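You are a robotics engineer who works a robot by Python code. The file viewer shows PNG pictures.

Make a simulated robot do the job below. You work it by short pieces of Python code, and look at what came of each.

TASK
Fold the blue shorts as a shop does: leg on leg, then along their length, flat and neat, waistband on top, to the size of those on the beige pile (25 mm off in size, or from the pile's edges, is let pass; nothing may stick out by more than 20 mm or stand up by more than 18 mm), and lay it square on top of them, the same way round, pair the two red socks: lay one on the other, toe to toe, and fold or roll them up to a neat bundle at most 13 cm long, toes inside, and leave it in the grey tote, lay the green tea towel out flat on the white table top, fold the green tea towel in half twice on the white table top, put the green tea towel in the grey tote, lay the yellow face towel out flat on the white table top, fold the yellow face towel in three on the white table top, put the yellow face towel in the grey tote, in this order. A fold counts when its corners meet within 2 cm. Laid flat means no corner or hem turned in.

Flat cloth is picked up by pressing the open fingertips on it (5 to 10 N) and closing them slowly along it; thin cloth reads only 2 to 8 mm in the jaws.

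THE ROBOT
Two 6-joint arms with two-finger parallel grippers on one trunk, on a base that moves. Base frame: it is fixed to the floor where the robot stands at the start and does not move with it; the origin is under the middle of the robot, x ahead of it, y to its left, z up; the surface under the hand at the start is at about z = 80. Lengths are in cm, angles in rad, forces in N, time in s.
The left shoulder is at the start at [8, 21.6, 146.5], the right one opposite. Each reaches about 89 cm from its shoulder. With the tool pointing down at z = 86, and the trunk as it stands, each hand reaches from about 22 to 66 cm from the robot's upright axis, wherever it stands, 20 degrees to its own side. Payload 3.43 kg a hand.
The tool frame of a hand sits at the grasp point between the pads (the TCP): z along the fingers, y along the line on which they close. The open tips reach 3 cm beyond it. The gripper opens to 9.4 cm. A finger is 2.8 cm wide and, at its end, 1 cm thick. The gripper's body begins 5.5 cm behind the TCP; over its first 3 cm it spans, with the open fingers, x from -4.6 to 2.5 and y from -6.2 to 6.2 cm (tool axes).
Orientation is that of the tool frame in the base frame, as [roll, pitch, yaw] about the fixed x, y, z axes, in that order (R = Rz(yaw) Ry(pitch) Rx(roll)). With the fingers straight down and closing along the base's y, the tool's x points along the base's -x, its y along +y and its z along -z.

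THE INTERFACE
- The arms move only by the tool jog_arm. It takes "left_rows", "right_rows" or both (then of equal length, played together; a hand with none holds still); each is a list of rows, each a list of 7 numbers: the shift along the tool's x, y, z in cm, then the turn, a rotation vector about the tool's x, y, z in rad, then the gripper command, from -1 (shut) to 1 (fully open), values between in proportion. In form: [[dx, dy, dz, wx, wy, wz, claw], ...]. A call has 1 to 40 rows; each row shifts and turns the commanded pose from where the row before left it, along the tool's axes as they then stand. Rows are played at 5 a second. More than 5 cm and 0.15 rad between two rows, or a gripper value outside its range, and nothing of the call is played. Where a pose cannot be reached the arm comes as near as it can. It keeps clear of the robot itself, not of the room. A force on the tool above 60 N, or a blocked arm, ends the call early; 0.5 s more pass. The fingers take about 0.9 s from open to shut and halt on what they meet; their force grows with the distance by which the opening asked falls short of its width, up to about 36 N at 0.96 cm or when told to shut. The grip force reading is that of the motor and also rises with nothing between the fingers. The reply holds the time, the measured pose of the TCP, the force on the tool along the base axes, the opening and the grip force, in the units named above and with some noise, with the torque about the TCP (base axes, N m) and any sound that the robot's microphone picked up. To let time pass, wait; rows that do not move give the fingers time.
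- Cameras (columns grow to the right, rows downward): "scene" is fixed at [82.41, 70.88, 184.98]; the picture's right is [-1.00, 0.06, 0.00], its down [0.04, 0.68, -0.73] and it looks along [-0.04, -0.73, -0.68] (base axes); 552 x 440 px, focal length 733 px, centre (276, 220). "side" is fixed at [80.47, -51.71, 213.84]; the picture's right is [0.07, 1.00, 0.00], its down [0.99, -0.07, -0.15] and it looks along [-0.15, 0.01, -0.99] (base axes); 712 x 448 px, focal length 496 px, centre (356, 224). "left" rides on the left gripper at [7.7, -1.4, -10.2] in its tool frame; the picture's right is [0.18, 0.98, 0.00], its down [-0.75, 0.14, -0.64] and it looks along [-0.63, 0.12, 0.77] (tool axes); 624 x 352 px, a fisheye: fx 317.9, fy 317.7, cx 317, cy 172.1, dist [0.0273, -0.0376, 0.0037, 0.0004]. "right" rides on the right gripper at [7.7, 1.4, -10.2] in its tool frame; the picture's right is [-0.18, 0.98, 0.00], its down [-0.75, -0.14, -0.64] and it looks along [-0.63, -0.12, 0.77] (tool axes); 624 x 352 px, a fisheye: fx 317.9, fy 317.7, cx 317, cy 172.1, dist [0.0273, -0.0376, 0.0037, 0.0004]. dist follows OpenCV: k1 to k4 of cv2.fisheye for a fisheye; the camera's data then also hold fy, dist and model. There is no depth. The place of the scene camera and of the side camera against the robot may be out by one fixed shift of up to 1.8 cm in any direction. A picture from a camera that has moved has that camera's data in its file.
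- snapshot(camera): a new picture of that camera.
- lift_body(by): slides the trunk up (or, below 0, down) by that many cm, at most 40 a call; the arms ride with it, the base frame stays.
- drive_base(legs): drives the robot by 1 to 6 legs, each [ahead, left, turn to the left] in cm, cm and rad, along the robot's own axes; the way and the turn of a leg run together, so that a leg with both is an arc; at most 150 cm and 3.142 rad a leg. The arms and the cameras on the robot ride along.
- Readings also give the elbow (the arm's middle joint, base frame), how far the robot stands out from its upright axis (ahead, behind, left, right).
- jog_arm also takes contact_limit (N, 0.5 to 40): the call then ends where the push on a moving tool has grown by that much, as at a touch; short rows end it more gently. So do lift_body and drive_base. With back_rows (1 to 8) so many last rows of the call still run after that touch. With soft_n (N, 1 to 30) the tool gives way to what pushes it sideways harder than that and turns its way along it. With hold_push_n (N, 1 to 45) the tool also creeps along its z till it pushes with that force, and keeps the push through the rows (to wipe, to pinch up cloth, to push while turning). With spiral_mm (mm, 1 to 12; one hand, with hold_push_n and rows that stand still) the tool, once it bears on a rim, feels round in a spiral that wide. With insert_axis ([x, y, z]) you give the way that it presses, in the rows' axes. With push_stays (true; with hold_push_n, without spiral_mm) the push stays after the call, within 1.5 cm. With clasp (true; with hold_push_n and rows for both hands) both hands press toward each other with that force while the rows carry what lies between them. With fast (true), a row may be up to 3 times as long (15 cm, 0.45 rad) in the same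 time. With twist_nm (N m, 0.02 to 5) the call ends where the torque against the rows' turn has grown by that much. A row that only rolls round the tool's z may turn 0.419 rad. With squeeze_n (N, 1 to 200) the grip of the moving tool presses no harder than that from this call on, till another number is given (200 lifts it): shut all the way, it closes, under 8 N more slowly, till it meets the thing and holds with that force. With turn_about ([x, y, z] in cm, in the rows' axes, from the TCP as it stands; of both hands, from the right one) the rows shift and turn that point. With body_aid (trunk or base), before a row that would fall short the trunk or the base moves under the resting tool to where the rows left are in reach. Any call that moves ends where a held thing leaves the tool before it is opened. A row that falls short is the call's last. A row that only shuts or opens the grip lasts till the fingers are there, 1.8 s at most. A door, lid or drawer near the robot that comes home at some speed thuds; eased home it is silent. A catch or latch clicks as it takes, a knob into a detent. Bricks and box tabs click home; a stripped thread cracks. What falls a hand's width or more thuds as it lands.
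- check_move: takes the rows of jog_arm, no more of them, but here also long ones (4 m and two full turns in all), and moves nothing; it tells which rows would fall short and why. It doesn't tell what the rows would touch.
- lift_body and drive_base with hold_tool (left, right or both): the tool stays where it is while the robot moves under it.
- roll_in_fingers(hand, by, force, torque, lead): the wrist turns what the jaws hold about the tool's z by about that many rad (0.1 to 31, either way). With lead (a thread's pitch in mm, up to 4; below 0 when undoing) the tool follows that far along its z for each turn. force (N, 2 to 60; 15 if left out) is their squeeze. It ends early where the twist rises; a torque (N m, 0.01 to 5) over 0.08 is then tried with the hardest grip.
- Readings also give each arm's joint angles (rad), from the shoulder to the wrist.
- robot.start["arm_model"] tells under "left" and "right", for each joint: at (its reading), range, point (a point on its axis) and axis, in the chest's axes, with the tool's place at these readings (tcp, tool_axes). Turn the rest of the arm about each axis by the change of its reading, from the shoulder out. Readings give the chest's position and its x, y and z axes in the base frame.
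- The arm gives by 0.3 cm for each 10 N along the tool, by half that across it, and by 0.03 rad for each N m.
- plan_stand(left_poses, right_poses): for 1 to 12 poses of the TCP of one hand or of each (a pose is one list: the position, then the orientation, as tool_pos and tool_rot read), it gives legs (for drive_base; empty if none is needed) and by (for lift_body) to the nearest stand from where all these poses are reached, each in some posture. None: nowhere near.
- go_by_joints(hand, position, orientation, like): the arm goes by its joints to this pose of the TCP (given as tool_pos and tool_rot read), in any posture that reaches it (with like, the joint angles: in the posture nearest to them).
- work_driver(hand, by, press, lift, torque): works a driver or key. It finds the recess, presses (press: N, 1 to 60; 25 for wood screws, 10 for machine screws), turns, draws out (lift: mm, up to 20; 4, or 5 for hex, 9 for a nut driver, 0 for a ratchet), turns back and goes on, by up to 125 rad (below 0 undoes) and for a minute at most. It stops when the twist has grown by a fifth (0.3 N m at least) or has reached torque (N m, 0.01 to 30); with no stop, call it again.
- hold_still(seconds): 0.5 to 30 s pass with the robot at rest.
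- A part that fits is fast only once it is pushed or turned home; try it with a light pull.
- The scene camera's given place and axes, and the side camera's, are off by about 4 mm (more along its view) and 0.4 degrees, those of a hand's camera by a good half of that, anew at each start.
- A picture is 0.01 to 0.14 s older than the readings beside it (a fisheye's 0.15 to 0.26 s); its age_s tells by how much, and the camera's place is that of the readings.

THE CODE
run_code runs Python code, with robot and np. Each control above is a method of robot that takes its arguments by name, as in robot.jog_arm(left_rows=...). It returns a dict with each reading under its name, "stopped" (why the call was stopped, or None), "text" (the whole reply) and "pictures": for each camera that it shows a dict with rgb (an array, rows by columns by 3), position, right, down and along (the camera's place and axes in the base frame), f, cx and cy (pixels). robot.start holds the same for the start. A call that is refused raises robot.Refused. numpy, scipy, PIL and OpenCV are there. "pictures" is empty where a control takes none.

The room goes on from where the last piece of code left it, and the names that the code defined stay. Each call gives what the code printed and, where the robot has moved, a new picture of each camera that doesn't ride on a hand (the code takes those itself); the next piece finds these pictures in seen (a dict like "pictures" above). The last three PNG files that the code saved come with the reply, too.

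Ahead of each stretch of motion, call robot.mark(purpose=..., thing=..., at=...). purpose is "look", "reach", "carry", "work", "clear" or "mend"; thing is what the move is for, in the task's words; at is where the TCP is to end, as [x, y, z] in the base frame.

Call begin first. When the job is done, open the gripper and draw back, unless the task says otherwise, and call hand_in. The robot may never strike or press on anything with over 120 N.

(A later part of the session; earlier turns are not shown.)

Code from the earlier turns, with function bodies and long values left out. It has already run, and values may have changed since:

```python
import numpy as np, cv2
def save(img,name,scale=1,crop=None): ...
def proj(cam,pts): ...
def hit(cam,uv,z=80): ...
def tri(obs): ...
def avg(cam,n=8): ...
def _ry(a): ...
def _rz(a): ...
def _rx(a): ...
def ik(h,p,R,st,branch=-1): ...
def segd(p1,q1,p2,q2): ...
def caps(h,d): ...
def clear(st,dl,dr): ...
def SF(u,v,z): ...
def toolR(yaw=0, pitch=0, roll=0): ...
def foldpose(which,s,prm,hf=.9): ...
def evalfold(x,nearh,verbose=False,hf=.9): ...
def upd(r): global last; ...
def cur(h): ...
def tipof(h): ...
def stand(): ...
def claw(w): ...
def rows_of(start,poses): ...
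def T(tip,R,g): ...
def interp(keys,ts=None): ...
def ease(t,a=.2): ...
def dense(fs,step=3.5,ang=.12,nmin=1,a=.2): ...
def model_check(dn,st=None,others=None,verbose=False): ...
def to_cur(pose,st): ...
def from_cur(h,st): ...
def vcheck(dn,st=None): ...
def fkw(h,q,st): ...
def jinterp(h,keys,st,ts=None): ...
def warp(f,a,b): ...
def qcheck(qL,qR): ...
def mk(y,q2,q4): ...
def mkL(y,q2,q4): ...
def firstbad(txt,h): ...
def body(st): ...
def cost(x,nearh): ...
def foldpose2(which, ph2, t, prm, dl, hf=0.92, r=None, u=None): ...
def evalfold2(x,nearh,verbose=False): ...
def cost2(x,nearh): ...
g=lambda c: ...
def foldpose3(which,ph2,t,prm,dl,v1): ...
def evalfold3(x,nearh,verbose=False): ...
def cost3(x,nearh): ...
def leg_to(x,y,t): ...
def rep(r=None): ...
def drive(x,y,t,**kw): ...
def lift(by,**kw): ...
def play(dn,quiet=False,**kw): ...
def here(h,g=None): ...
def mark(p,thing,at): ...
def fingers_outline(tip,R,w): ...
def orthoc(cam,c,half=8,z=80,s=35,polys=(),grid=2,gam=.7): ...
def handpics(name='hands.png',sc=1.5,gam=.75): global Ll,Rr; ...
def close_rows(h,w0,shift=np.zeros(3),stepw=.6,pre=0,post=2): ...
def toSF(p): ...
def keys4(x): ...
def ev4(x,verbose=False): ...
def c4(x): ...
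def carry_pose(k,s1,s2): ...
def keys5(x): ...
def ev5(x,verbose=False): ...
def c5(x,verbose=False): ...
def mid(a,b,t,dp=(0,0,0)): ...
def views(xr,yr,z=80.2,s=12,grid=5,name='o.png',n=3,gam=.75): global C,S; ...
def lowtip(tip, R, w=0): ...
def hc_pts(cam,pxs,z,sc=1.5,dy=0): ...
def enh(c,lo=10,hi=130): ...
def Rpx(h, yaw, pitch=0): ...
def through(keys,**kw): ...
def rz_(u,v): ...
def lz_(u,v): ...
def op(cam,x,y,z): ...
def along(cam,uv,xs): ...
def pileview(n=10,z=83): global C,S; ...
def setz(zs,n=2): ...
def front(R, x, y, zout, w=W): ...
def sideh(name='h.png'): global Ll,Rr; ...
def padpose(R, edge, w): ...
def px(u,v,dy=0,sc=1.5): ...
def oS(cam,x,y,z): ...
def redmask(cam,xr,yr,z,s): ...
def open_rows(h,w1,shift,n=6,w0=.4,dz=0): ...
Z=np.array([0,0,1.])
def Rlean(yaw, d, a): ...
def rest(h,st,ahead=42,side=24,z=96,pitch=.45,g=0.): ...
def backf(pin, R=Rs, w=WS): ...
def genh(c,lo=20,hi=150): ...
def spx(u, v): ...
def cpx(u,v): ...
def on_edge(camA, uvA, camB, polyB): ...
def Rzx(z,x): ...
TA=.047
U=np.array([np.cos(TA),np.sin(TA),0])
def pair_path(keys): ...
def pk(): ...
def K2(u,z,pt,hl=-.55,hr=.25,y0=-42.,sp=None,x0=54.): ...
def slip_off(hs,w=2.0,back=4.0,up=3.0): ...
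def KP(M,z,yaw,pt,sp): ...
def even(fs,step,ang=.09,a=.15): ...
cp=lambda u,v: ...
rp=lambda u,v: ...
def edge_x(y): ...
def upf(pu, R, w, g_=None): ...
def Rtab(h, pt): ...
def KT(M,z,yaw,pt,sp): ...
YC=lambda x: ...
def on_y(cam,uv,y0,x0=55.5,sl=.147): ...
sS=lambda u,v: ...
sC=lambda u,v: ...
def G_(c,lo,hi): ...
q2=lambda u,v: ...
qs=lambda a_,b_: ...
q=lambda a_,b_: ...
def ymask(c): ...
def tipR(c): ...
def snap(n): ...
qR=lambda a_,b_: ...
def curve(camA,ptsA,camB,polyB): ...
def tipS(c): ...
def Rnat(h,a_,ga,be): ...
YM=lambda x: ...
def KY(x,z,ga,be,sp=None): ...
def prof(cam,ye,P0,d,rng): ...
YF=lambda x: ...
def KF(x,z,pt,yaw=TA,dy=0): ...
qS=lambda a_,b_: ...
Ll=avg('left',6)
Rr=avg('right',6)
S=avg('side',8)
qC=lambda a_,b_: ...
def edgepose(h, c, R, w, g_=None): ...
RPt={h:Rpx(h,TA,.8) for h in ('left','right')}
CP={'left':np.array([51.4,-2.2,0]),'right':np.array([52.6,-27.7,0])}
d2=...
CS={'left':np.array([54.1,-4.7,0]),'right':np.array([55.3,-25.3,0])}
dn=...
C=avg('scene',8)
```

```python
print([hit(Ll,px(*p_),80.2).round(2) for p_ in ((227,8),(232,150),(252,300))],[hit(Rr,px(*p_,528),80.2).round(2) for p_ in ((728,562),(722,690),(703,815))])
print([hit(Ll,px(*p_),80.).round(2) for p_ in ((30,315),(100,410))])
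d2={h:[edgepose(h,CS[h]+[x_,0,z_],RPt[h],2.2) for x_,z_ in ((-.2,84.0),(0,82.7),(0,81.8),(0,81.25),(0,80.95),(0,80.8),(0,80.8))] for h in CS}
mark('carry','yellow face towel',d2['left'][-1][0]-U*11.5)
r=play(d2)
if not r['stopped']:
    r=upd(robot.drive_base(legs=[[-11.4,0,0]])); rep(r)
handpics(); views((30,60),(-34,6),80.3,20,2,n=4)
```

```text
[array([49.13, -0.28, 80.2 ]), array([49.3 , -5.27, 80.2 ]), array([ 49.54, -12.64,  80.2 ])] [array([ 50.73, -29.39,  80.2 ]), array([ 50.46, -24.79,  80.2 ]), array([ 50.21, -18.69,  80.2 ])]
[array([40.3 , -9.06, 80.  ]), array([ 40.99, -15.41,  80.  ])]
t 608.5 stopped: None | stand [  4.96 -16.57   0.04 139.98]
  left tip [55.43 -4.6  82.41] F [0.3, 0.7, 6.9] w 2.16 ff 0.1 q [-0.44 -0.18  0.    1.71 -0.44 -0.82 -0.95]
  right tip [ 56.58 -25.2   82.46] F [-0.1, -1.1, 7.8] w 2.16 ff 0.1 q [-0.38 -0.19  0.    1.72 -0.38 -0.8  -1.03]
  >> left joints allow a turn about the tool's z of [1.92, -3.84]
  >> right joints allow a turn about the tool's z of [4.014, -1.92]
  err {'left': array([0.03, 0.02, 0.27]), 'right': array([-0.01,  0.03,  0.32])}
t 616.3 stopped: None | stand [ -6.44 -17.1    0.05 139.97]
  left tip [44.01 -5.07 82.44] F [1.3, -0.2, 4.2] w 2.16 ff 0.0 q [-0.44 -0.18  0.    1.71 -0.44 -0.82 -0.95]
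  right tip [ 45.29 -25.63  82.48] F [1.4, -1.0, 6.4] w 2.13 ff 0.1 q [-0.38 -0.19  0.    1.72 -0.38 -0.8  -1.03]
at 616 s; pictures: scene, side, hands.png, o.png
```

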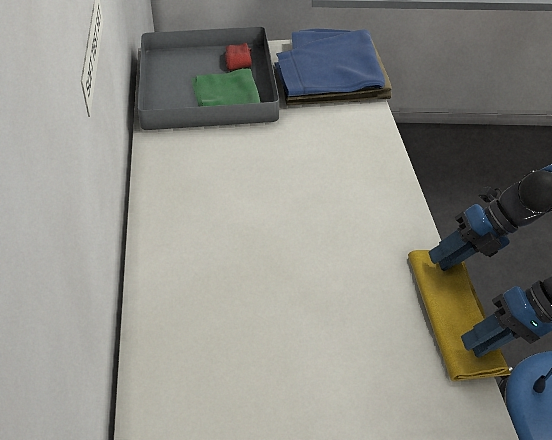

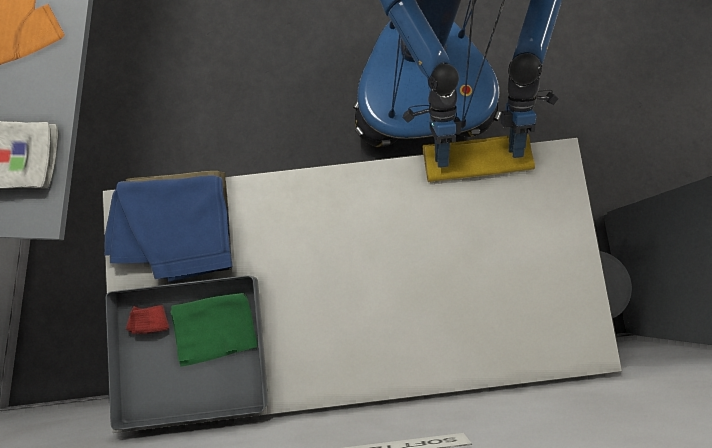

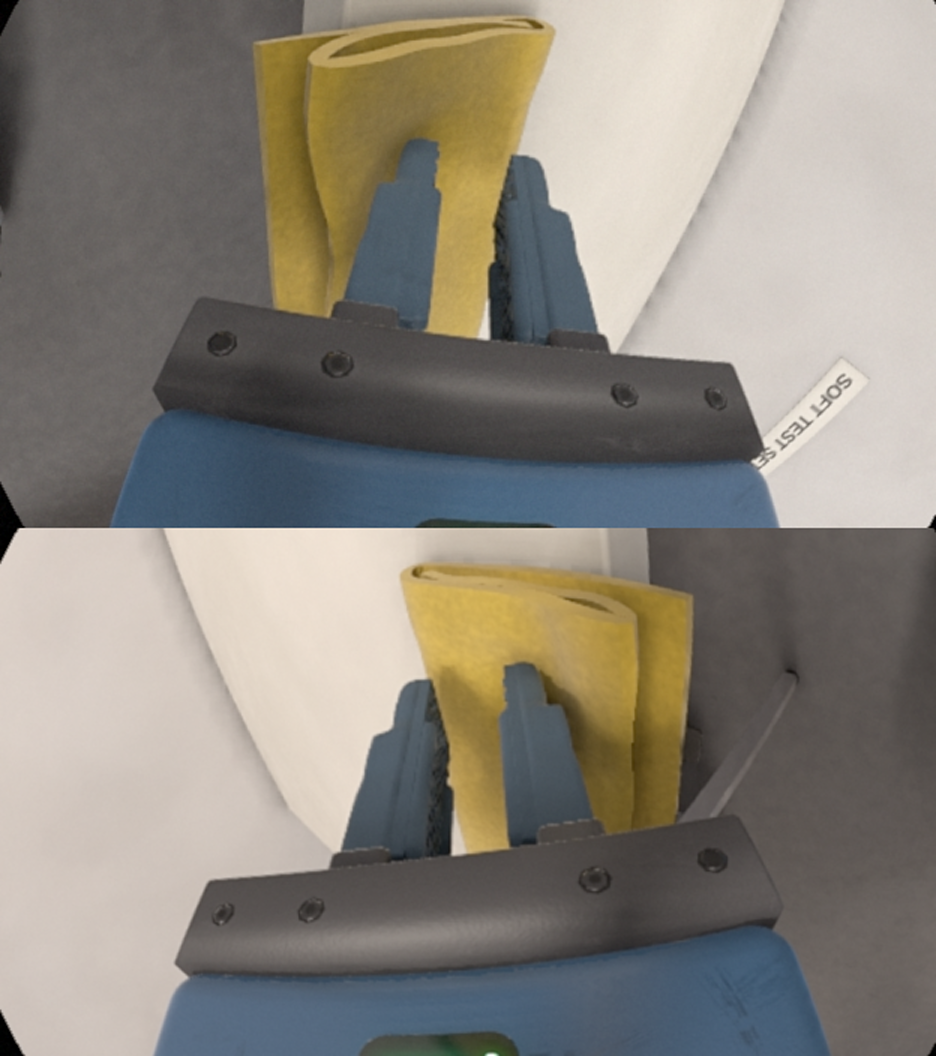

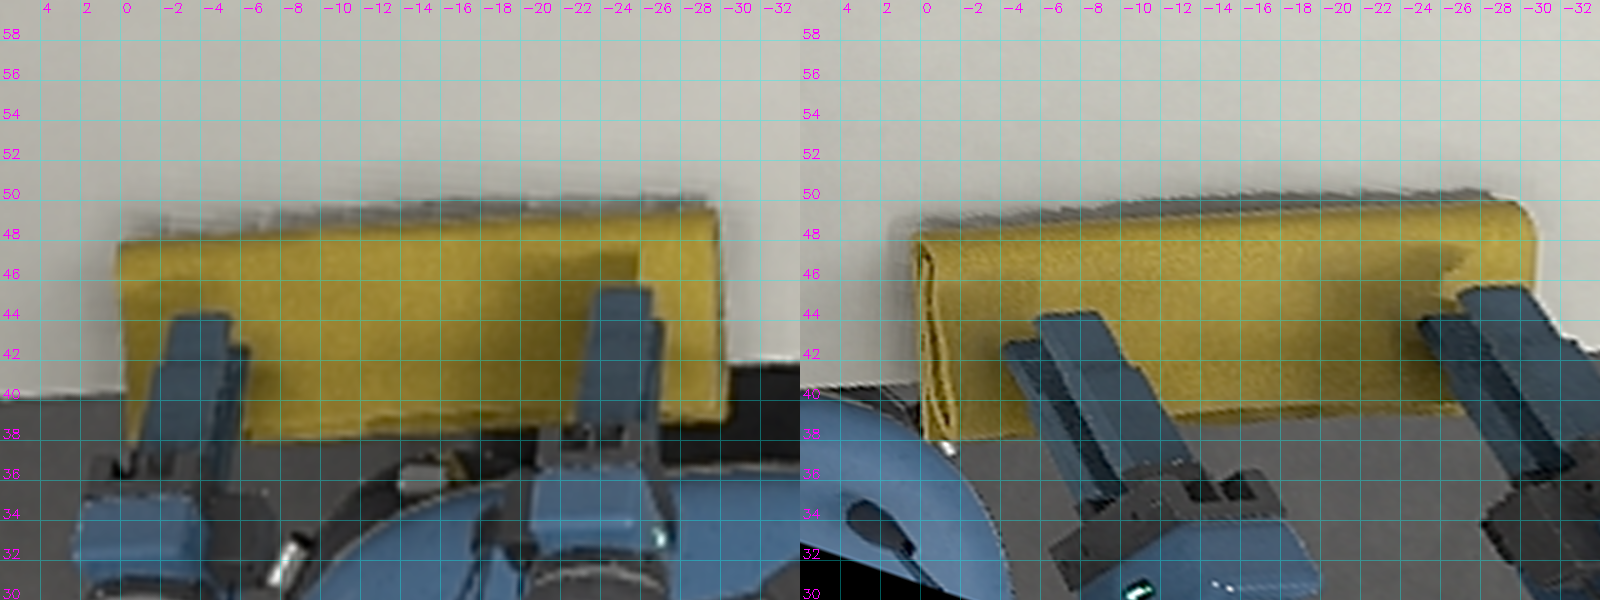

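```python
print([hit(Ll,px(*p_),80.).round(2) for p_ in ((255,43),(262,170),(273,300),(317,5))],[hit(Rr,px(*p_,528),80.).round(2) for p_ in ((693,595),(689,700),(677,820),(607,535))])
YG={'left':-5.1,'right':-25.7}; PTG=1.3; wG=4.6
fs={}; TG={}
for h in YG:
    y=YG[h]; ex=edge_x(y); Rg=Rpx(h,TA,PTG); TG[h]=np.array([ex-.35,y,80.6]); Rp=lambda p_:Rpx(h,TA,p_)
    P=lambda dx,z:np.array([ex+dx,y+dx*TA,z])
    ks=[here(h),edgepose(h,P(1.7,83.4),Rp(.85),2.4),edgepose(h,P(-2.6,83.9),Rp(1.0),3.3),edgepose(h,P(-5.0,81.2),Rp(1.18),4.3),edgepose(h,P(-4.3,78.3),Rp(1.28),wG),T(TG[h],Rg,claw(wG))]
    fs[h]=interp(ks)
dn=dense(fs,1.7,.07); print(len(dn['left']),model_check(dn)); print(vcheck(dn))
for k in dn['left']:
    R=k[1]; w=(k[2]+1)*4.7; n=R[:,1]*np.sign(R[2,1]); tip=k[0]+3*R[:,2]; print((tip-n*w/2)[[0,2]].round(1),(tip-n*(w/2+1))[[0,2]].round(1),(tip+n*w/2)[[0,2]].round(1))
```

```text
[array([37.61, -0.86, 80.  ]), array([37.85, -4.38, 80.  ]), array([37.97, -9.26, 80.  ]), array([39.22, -0.03, 80.  ])] [array([ 39.49, -29.82,  80.  ]), array([ 39.33, -26.86,  80.  ]), array([ 39.08, -22.35,  80.  ]), array([ 41.93, -30.98,  80.  ])]
16 ((np.float64(0.26), 'left', 11, array([-0.71, -0.36,  0.  ,  1.5 , -1.63, -0.67,  0.32]), np.float64(-13.4)), (np.float64(9.0), 'Lfa-col', 11))
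every row is in reach
[43.3 81.9] [42.6 81.2] [44.8 83.5]
[43.2 82.7] [42.5 82. ] [44.7 84.4]
[43.  83.8] [42.3 83. ] [44.5 85.5]
[42.3 84.2] [41.7 83.4] [44.  86.2]
[40.9 84.4] [40.3 83.6] [42.6 86.7]
[39.3 84.5] [38.8 83.7] [41.1 87.1]
[38.1 84.5] [37.6 83.6] [39.9 87.4]
[37.1 83.9] [36.6 83. ] [38.8 87.2]
[36.2 82.9] [35.8 82. ] [37.9 86.6]
[35.9 81.9] [35.6 80.9] [37.6 85.8]
[36.2 80.4] [35.8 79.4] [37.7 84.6]
[36.5 79.1] [36.2 78.1] [37.9 83.5]
[37.3 78.6] [37.  77.7] [38.6 83.1]
[38.5 78.4] [38.2 77.5] [39.8 82.9]
[39.4 78.4] [39.1 77.4] [40.6 82.8]
[39.7 78.4] [39.4 77.4] [40.9 82.8]
at 616 s; pictures: scene, side
```

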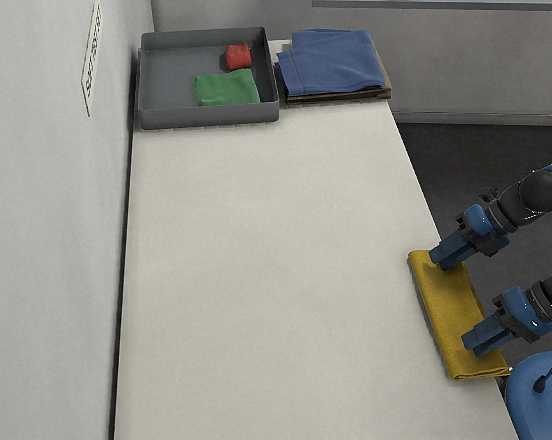

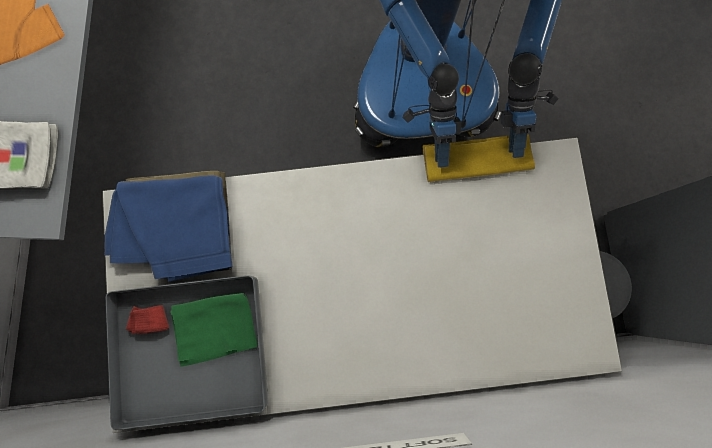

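```python
wG=5.2; fs={}
for h in YG:
    y=YG[h]; ex=edge_x(y); Rg=Rpx(h,TA,PTG); TG[h]=np.array([ex-.35,y,80.9]); Rp=lambda p_:Rpx(h,TA,p_)
    P=lambda dx,z:np.array([ex+dx,y+dx*TA,z])
    ks=[here(h),edgepose(h,P(1.7,83.5),Rp(.85),2.4),edgepose(h,P(-2.6,84.0),Rp(1.0),3.5),edgepose(h,P(-5.0,81.2),Rp(1.18),4.8),edgepose(h,P(-4.3,78.3),Rp(1.28),wG),T(TG[h],Rg,claw(wG))]
    fs[h]=interp(ks)
dn=dense(fs,1.7,.07)
mark('reach','yellow face towel',dn['left'][-1][0])
r=play(dn)
handpics()
```

```text
t 619.6 stopped: None | stand [ -6.29 -17.09   0.05 139.97]
  left tip [40.38 -5.08 80.85] F [0.9, -2.0, 1.1] w 5.19 ff 0.1 q [-0.61 -0.29  0.    1.41 -1.76 -0.6   0.41]
  right tip [ 41.37 -25.69  80.87] F [-0.8, -1.6, 1.5] w 5.21 ff 0.1 q [-0.57 -0.3   0.    1.42 -1.78 -0.56  0.42]
  >> left joints allow a turn about the tool's z of [3.316, -2.618]
  >> right joints allow a turn about the tool's z of [2.618, -3.316]
  err {'left': array([ 0.07,  0.04, -0.06]), 'right': array([ 0.1 ,  0.01, -0.03])}
at 620 s; pictures: scene, side, hands.png
```

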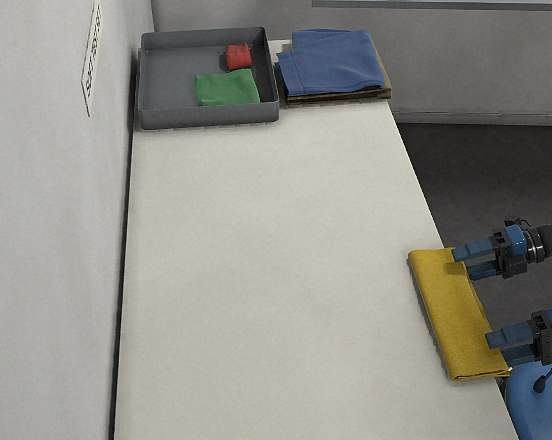

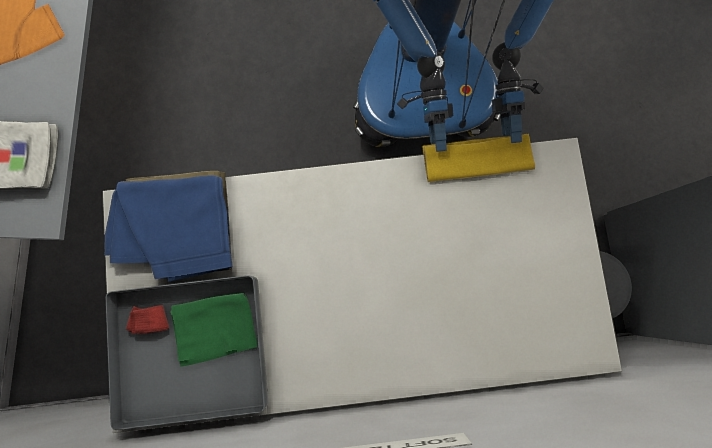

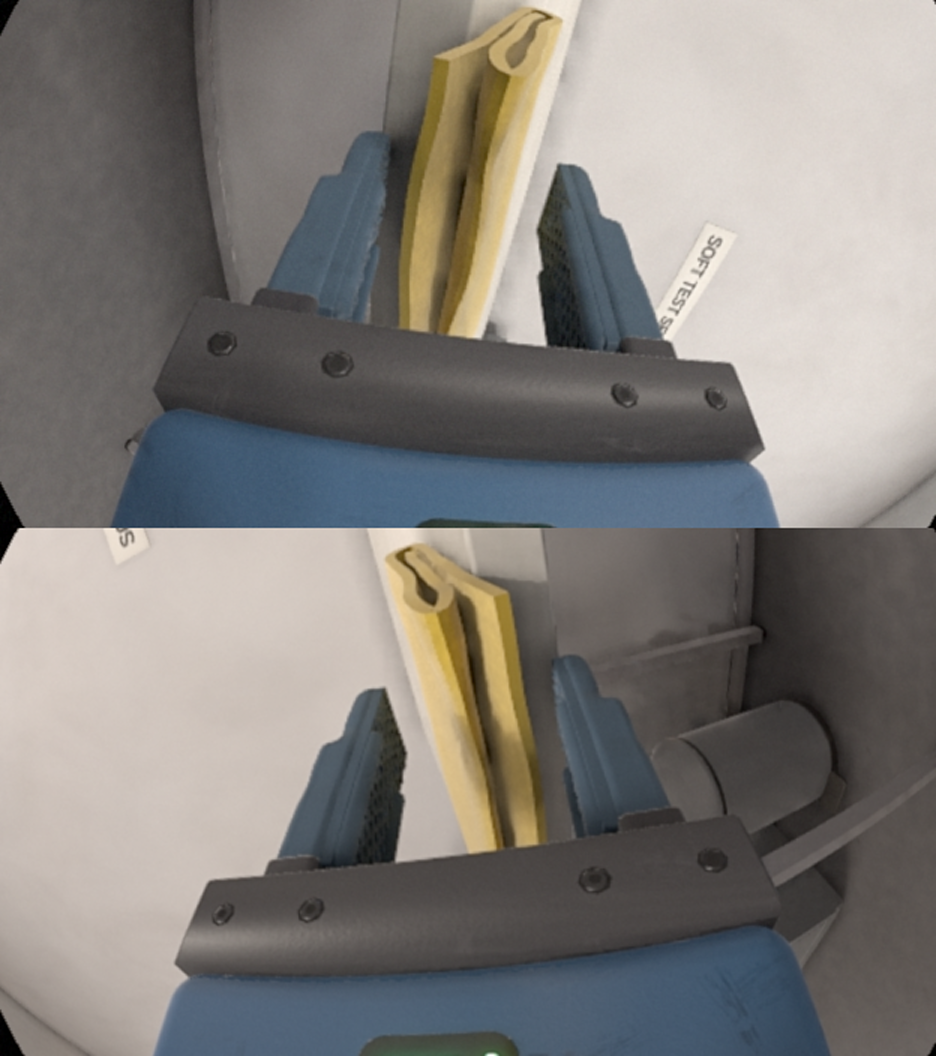

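```python
dn={}
for h in YG:
    Rg=Rpx(h,TA,PTG); t0=tipof(h); t1=np.array([edge_x(YG[h])-.4,YG[h],80.6]); ws=(4.4,3.6,2.9,2.2,1.6,1.2)
    dn[h]=[T(t0+(t1-t0)*(i+1)/len(ws),Rg,claw(w)) for i,w in enumerate(ws)]+[T(t1,Rg,-1.)]*3
mark('reach','yellow face towel',dn['left'][-1][0])
r=play(dn)
handpics()
```

```text
t 627.1 stopped: None | stand [ -6.33 -17.09   0.05 139.97]
  left tip [40.26 -5.11 80.64] F [1.0, -0.7, 4.2] w 0.77 ff 18.3 q [-0.63 -0.28  0.    1.4  -1.74 -0.62  0.39]
  right tip [ 41.25 -25.68  80.65] F [-0.6, -1.6, 3.8] w 0.75 ff 16.7 q [-0.58 -0.3   0.    1.42 -1.77 -0.57  0.42]
  >> left_mean force [0.93, -0.6, 4.25]
  >> right_mean force [-0.63, -1.43, 3.83]
  >> left joints allow a turn about the tool's z of [3.316, -2.618]
  >> right joints allow a turn about the tool's z of [2.443, -3.316]
  err {'left': array([ 0.01, -0.02,  0.05]), 'right': array([0.03, 0.03, 0.06])}
at 627 s; pictures: scene, side, hands.png
```

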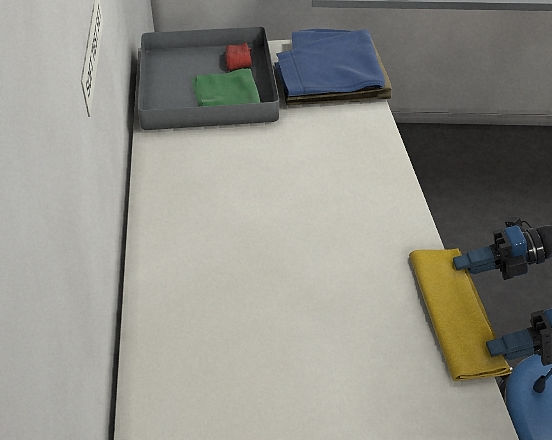

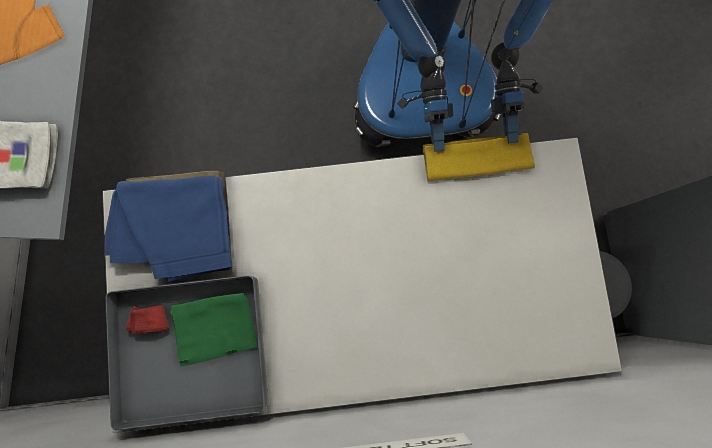

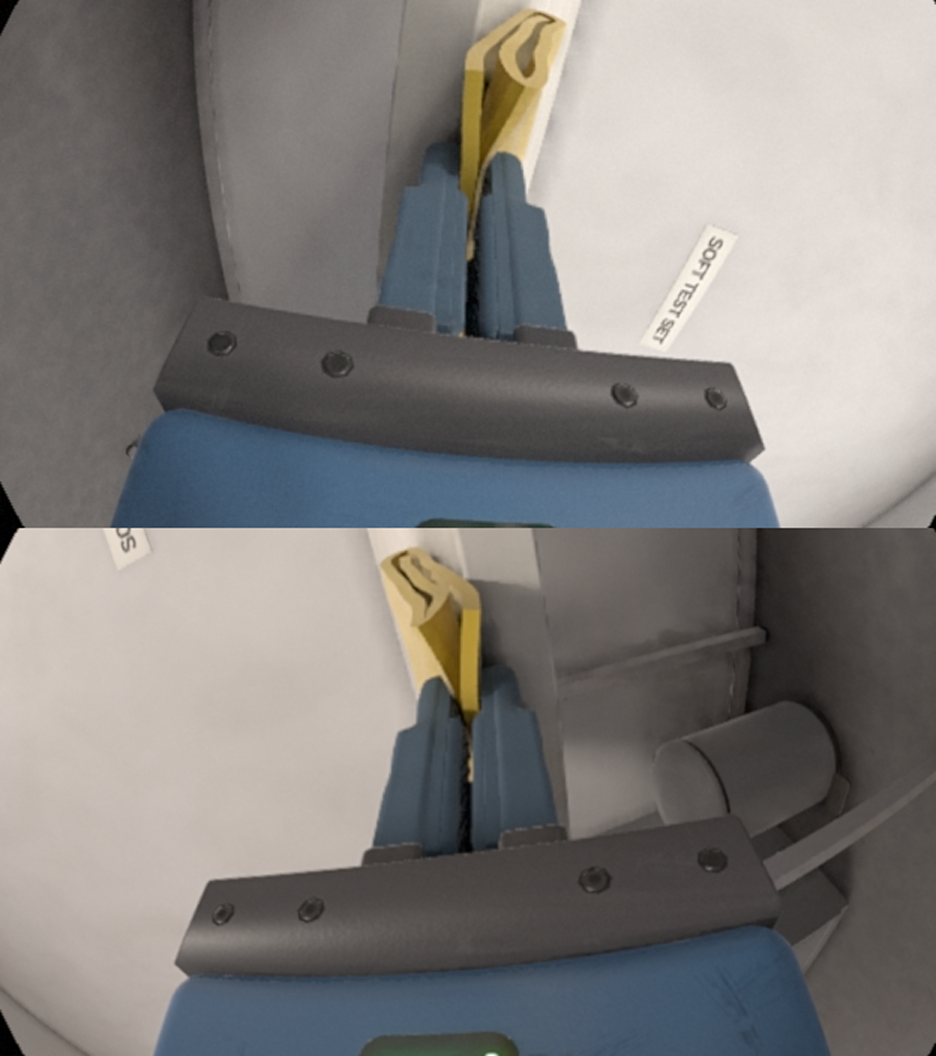

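```python
M0=(tipof('left')+tipof('right'))/2; SPT=np.linalg.norm((tipof('left')-tipof('right'))[:2])+.05
keys=[pk(),KP((M0[0]+.3,M0[1]),84,TA,1.27,SPT),KP((M0[0]+5,M0[1]-.1),91.5,TA+.03,1.15,SPT),KP((M0[0]+15,M0[1]-.5),97.5,TA+.08,1.0,SPT)]
dn=even(pair_path(keys),2.3,.07); print(len(dn['left']),model_check(dn))
S4=np.array([26,-91.4,-.04,140.]); YT=lambda x:-95.6+(x-100)*np.tan(TA)
lay=[KP((x,YT(x)),z,TA,pt,SPT) for x,z,pt in ((88,97.5,1.0),(101.5,91,.95),(101,87,.9),(99.3,84,.8),(98.2,81.6,.7))]
print(model_check(even(pair_path(lay),2),S4))
mark('carry','yellow face towel',[88,-86,99])
r=play(dn)
handpics(); C=avg('scene',3); u,v=proj(C,tipof('left')); save(C['rgb'],'c.png',6,(int(u-80),int(v-130),int(u+60),int(v+70)))
```

```text
14 ((np.float64(0.35), 'left', 0, array([-0.62, -0.29,  0.  ,  1.43, -1.7 , -0.6 ,  0.35]), np.float64(-12.1)), (np.float64(9.4), 'Lfa-col', 0))
((np.float64(0.33), 'right', 14, array([-0.17,  0.5 ,  0.  ,  0.85, -0.09, -0.66, -1.44]), np.float64(-3.3)), (np.float64(10.7), 'Lfa-col', 0))
t 630.3 stopped: None | stand [ -6.31 -17.09   0.05 139.97]
  left tip [54.44 -5.59 97.5 ] F [-1.7, -0.6, 0.8] w 0.75 ff 17.8 q [-0.41  0.04  0.    1.84 -0.48 -0.99 -1.01]
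  right tip [ 57.07 -26.11  97.49] F [-0.6, -2.3, 0.8] w 0.73 ff 15.4 q [-0.22  0.03  0.    1.86 -0.15 -0.89 -1.4 ]
  >> left joints allow a turn about the tool's z of [1.92, -4.014]
  >> right joints allow a turn about the tool's z of [4.363, -1.571]
  err {'left': array([-0.01,  0.07, -0.  ]), 'right': array([ 0.  ,  0.03, -0.01])}
at 631 s; pictures: scene, side, hands.png, c.png
```

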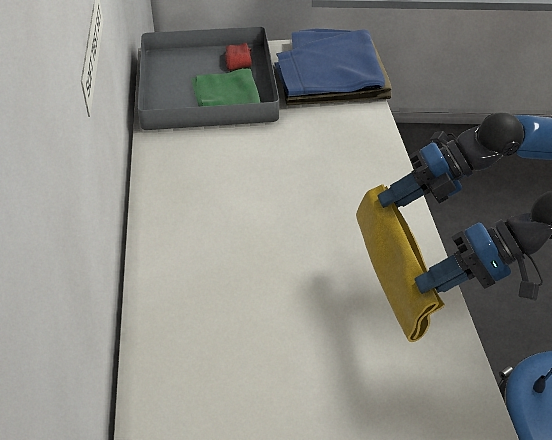

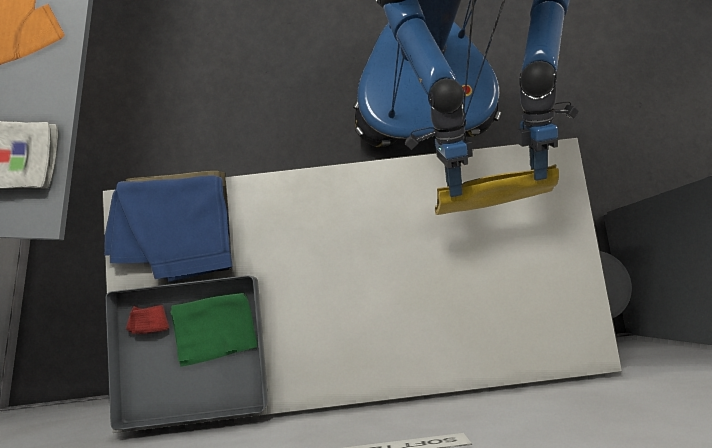

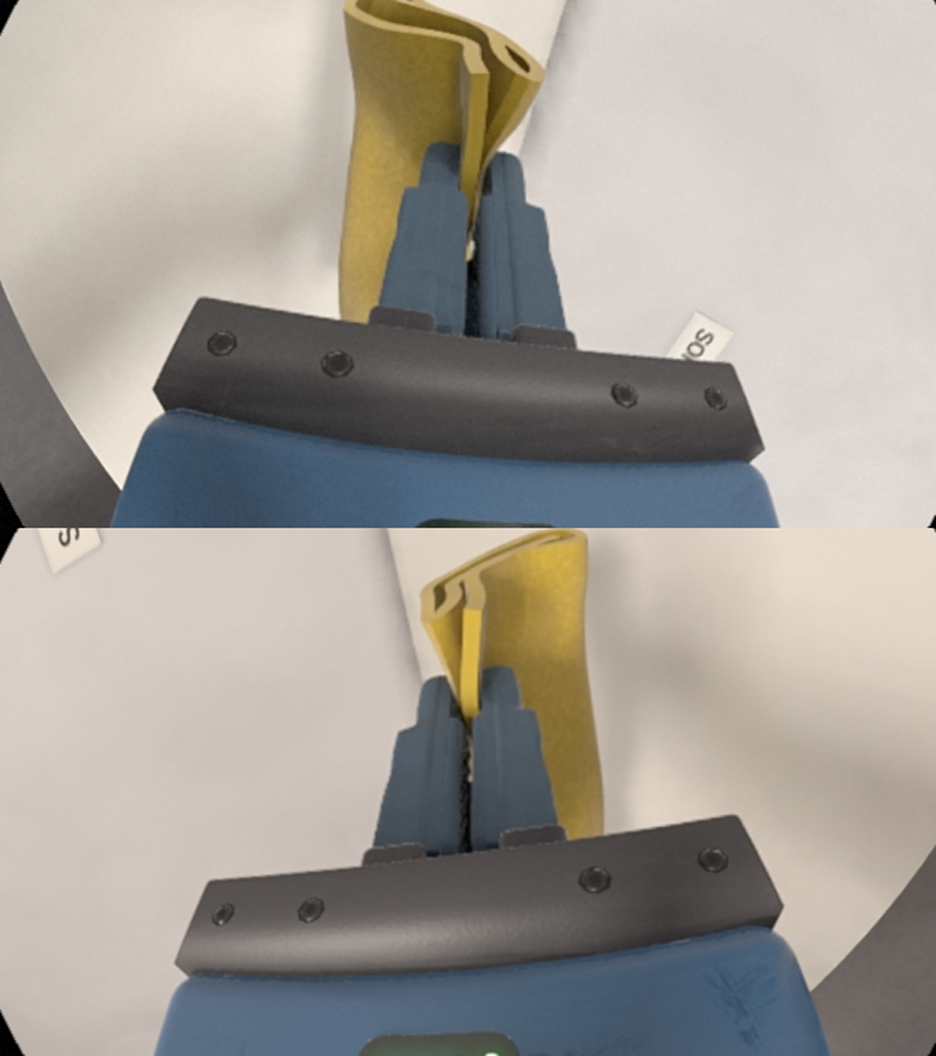

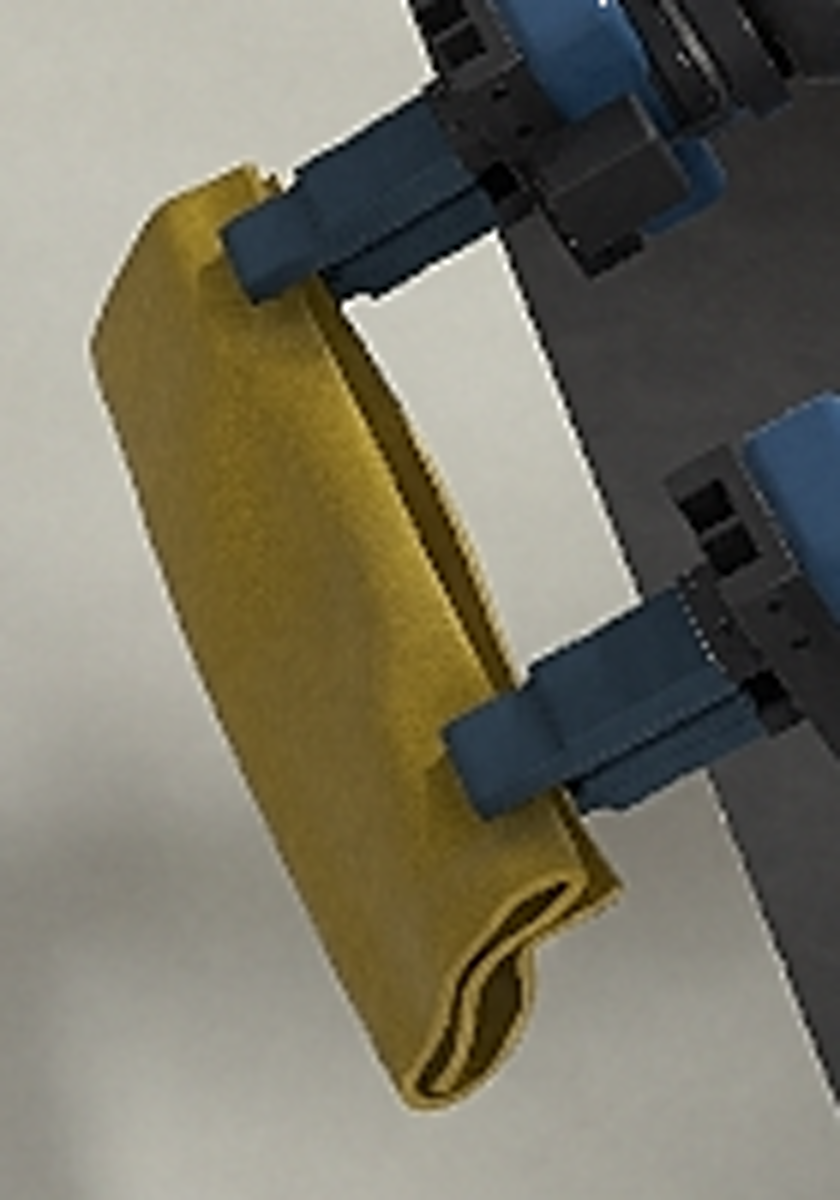

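```python
S=avg('side',3)
print('foldL',tri([(C,(int(u-80)+425/6-.4,int(v-130)+1110/6-.4)),(Ll,px(346,3))])[0]-tipof('left'))
print('foldR',tri([(S,(437,213)),(Rr,px(586,535,528))])[0]-tipof('right'))
mark('carry','yellow face towel',[86,-86,99])
r=drive(26,-91.2,-.04)
views((70,112),(-120,-72),80.4,16,5,n=3)
```

```text
foldL [ 1.4616843   4.05456419 -8.34581411]
foldR [ 3.0247819  -3.51251475 -7.72690509]
t 635.2 stopped: None | stand [ 25.84 -88.6   -0.04 139.97]
  left tip [ 87.37 -82.32  97.53] F [0.3, -0.1, -0.1] w 0.75 ff 17.8 q [-0.41  0.04  0.    1.84 -0.48 -0.99 -1.01]
  right tip [  88.24 -102.97   97.55] F [0.1, -0.6, 0.6] w 0.73 ff 16.2 q [-0.22  0.03  0.    1.86 -0.16 -0.89 -1.4 ]
at 635 s; pictures: scene, side, o.png
```

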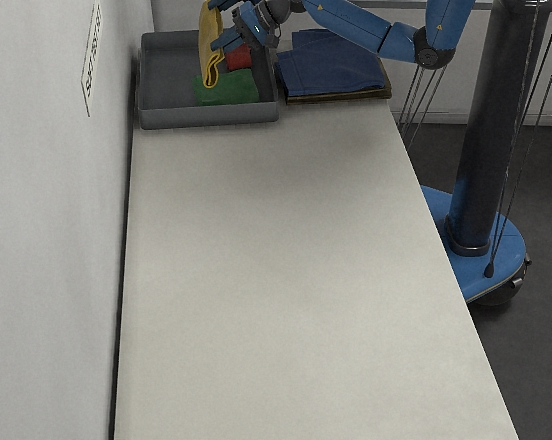

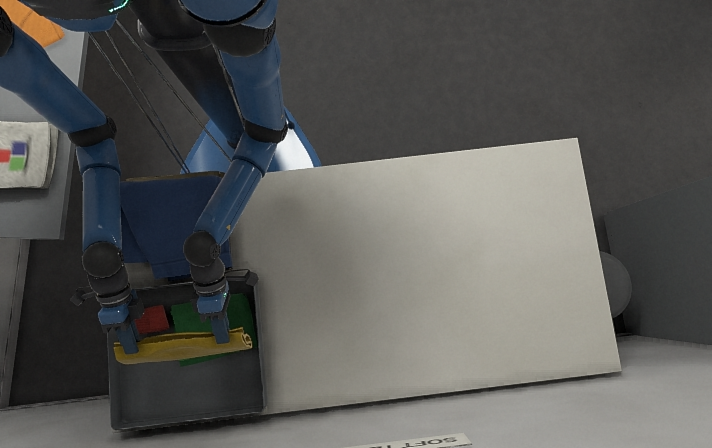

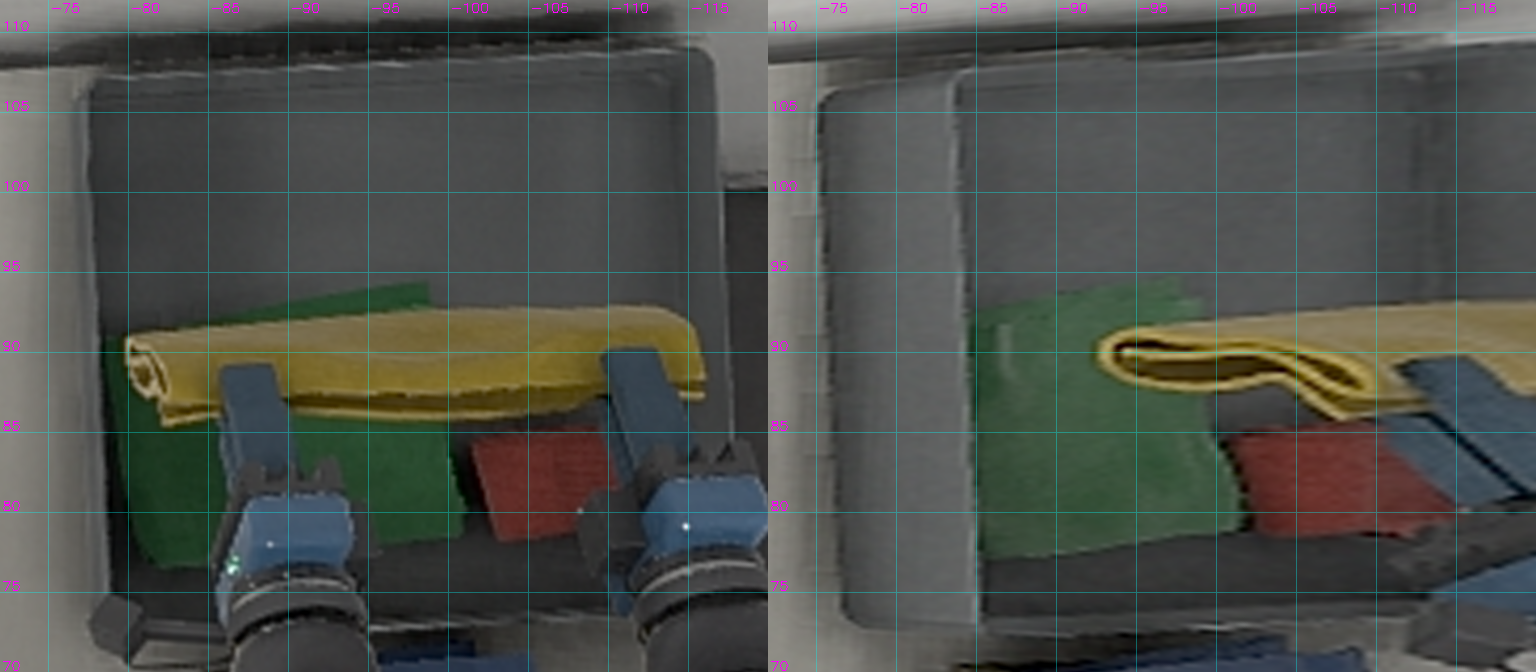

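```python
pts=((97.5,94.5,.98),(102.6,90.2,.95),(102.7,88.5,.94),(100.7,86.7,.88),(98.8,84.0,.77),(97.7,81.55,.66))
keys=[pk()]+[KP((x,YT(x)),z,TA,pt,SPT) for x,z,pt in pts]
dn=even(pair_path(keys),1.5,.06,a=.2); print(len(dn['left']),model_check(dn))
mark('carry','yellow face towel',dn['left'][-1][0])
r=play(dn)
handpics(); views((70,112),(-120,-72),81,16,5,n=3)
```

```text
23 ((np.float64(0.31), 'left', 22, array([-0.33,  0.53,  0.  ,  0.82, -0.36, -0.77, -0.97]), np.float64(-3.1)), (np.float64(10.6), 'Lfa-col', 0))
t 640.2 stopped: None | stand [ 25.9  -88.82  -0.04 139.97]
  left tip [ 97.27 -85.55  81.59] F [0.1, 0.0, 4.7] w 0.77 ff 18.4 q [-0.33  0.53  0.    0.83 -0.36 -0.77 -0.97]
  right tip [  98.25 -106.11   81.54] F [0.0, -0.6, 3.0] w 0.73 ff 15.0 q [-0.11  0.5   0.    0.88 -0.02 -0.72 -1.53]
  >> left joints allow a turn about the tool's z of [1.92, -3.84]
  >> right joints allow a turn about the tool's z of [4.538, -1.396]
  err {'left': array([ 0.05, -0.16,  0.04]), 'right': array([ 0.07, -0.09, -0.01])}
at 640 s; pictures: scene, side, hands.png, o.png
```

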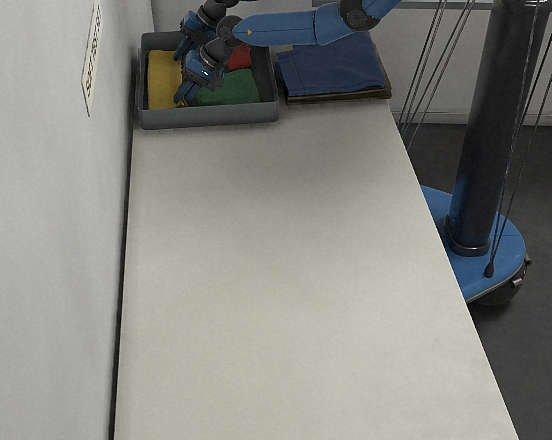

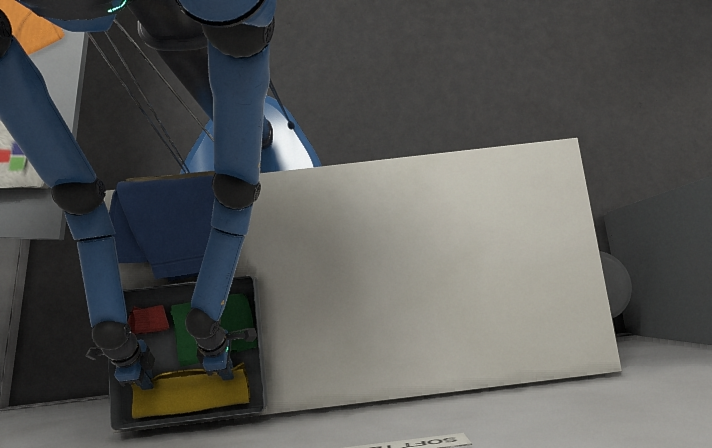

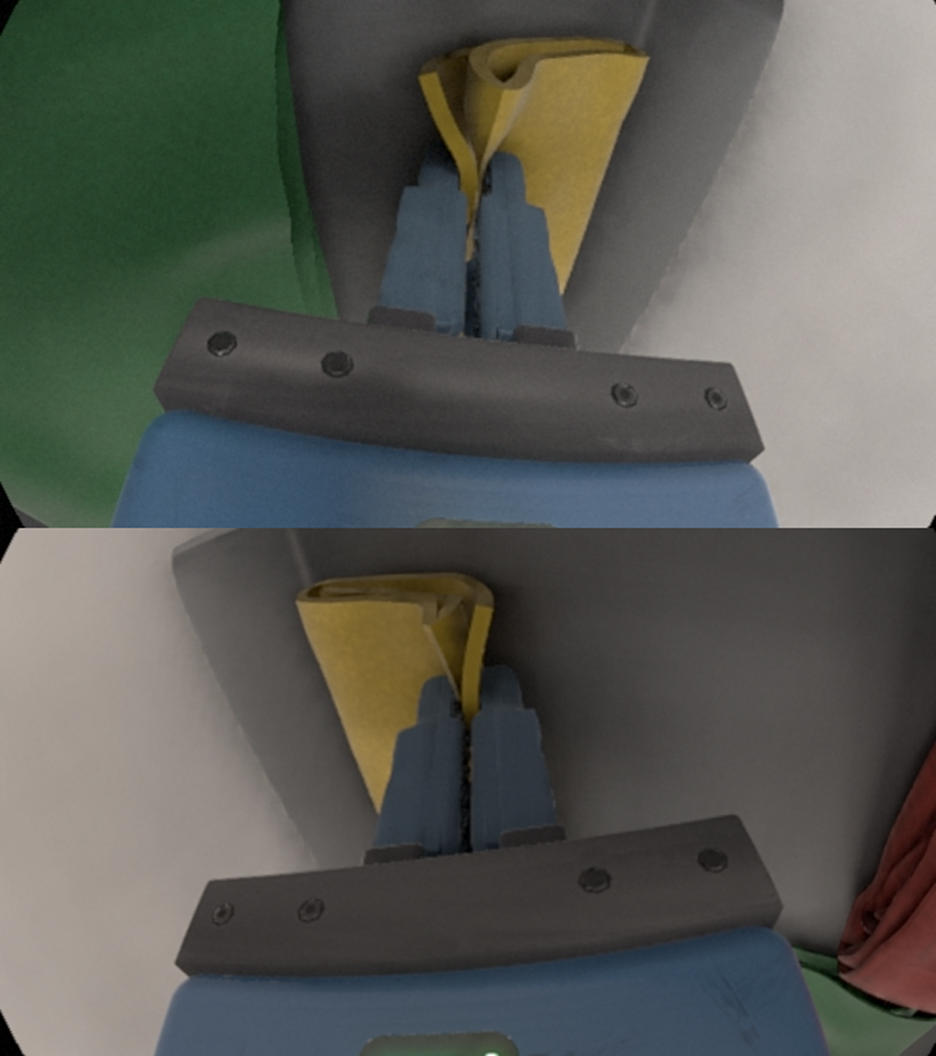

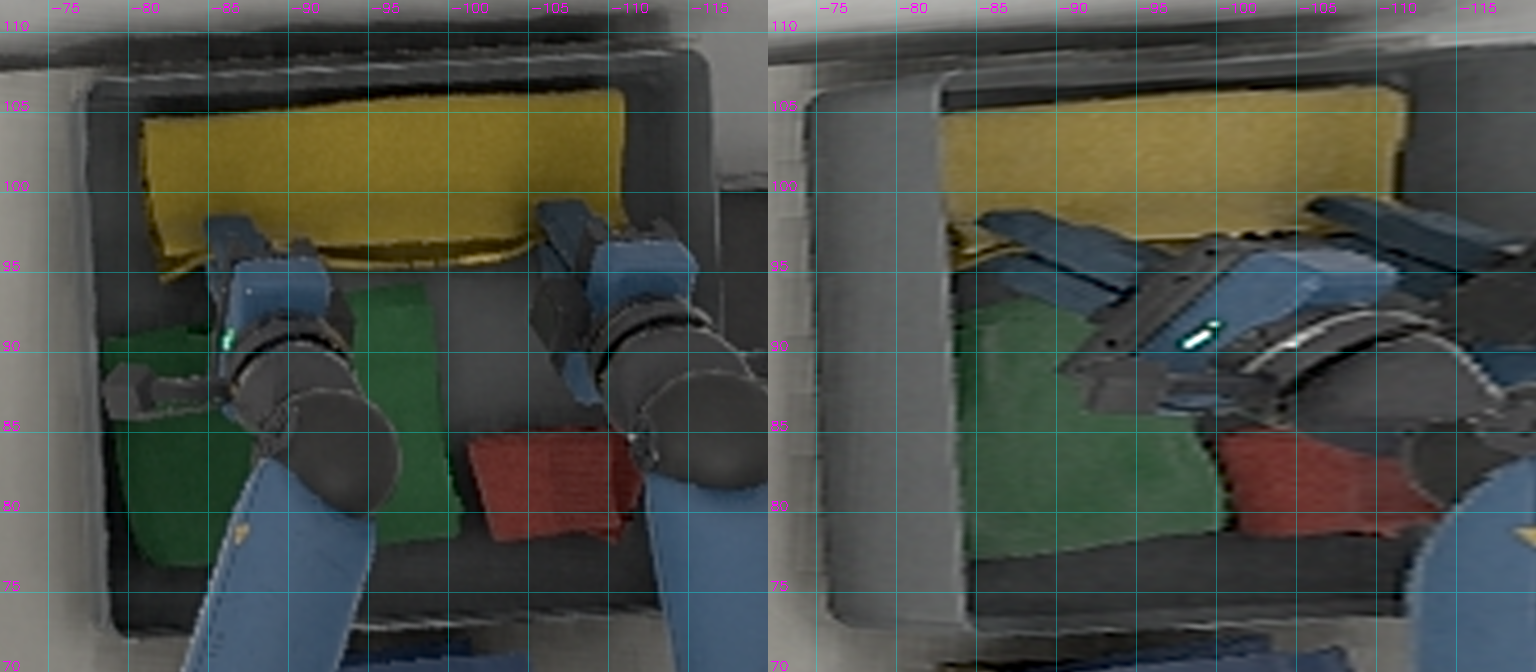

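```python
dn={}
for h in ('left','right'):
    p,R=cur(h); yu=R[:,1]*np.sign(R[2,1]); w=2.6; p1=p+yu*.9
    dn[h]=[(p+yu*.3,R,claw(1.7)),(p+yu*.7,R,claw(w)),(p1,R,claw(w)),(p1-U*.8+Z*.1,R,claw(w)),(p1-U*2+Z*.6,R,claw(w)),(p1-U*3.2+Z*1.7,R,claw(w)),(p1-U*4+Z*3.3,R,claw(w)),(p1-U*4.3+Z*4.6,R,claw(w))]
print(model_check(dn))
mark('clear','yellow face towel',dn['left'][-1][0])
r=play(dn)
handpics(); views((88,112),(-116,-76),81,20,2,n=6)
```

```text
((np.float64(0.29), 'left', 2, array([-0.33,  0.55,  0.  ,  0.81, -0.36, -0.77, -0.98]), np.float64(-2.9)), (np.float64(11.6), 'Lwr-Rfa', 7))
t 642.2 stopped: None | stand [ 25.96 -88.81  -0.04 139.97]
  left tip [ 93.67 -85.68  86.64] F [-0.5, -0.6, -1.3] w 2.55 ff 0.1 q [-0.36  0.37  0.    1.25 -0.32 -1.03 -1.04]
  right tip [  94.63 -106.31   86.61] F [-0.4, -0.7, 1.6] w 2.62 ff 0.0 q [-0.11  0.33  0.    1.3  -0.02 -0.98 -1.53]
  >> left joints allow a turn about the tool's z of [1.92, -4.014]
  >> right joints allow a turn about the tool's z of [4.538, -1.396]
  err {'left': array([-0.02,  0.04, -0.1 ]), 'right': array([-0.04, -0.03, -0.08])}
at 642 s; pictures: scene, side, hands.png, o.png
```

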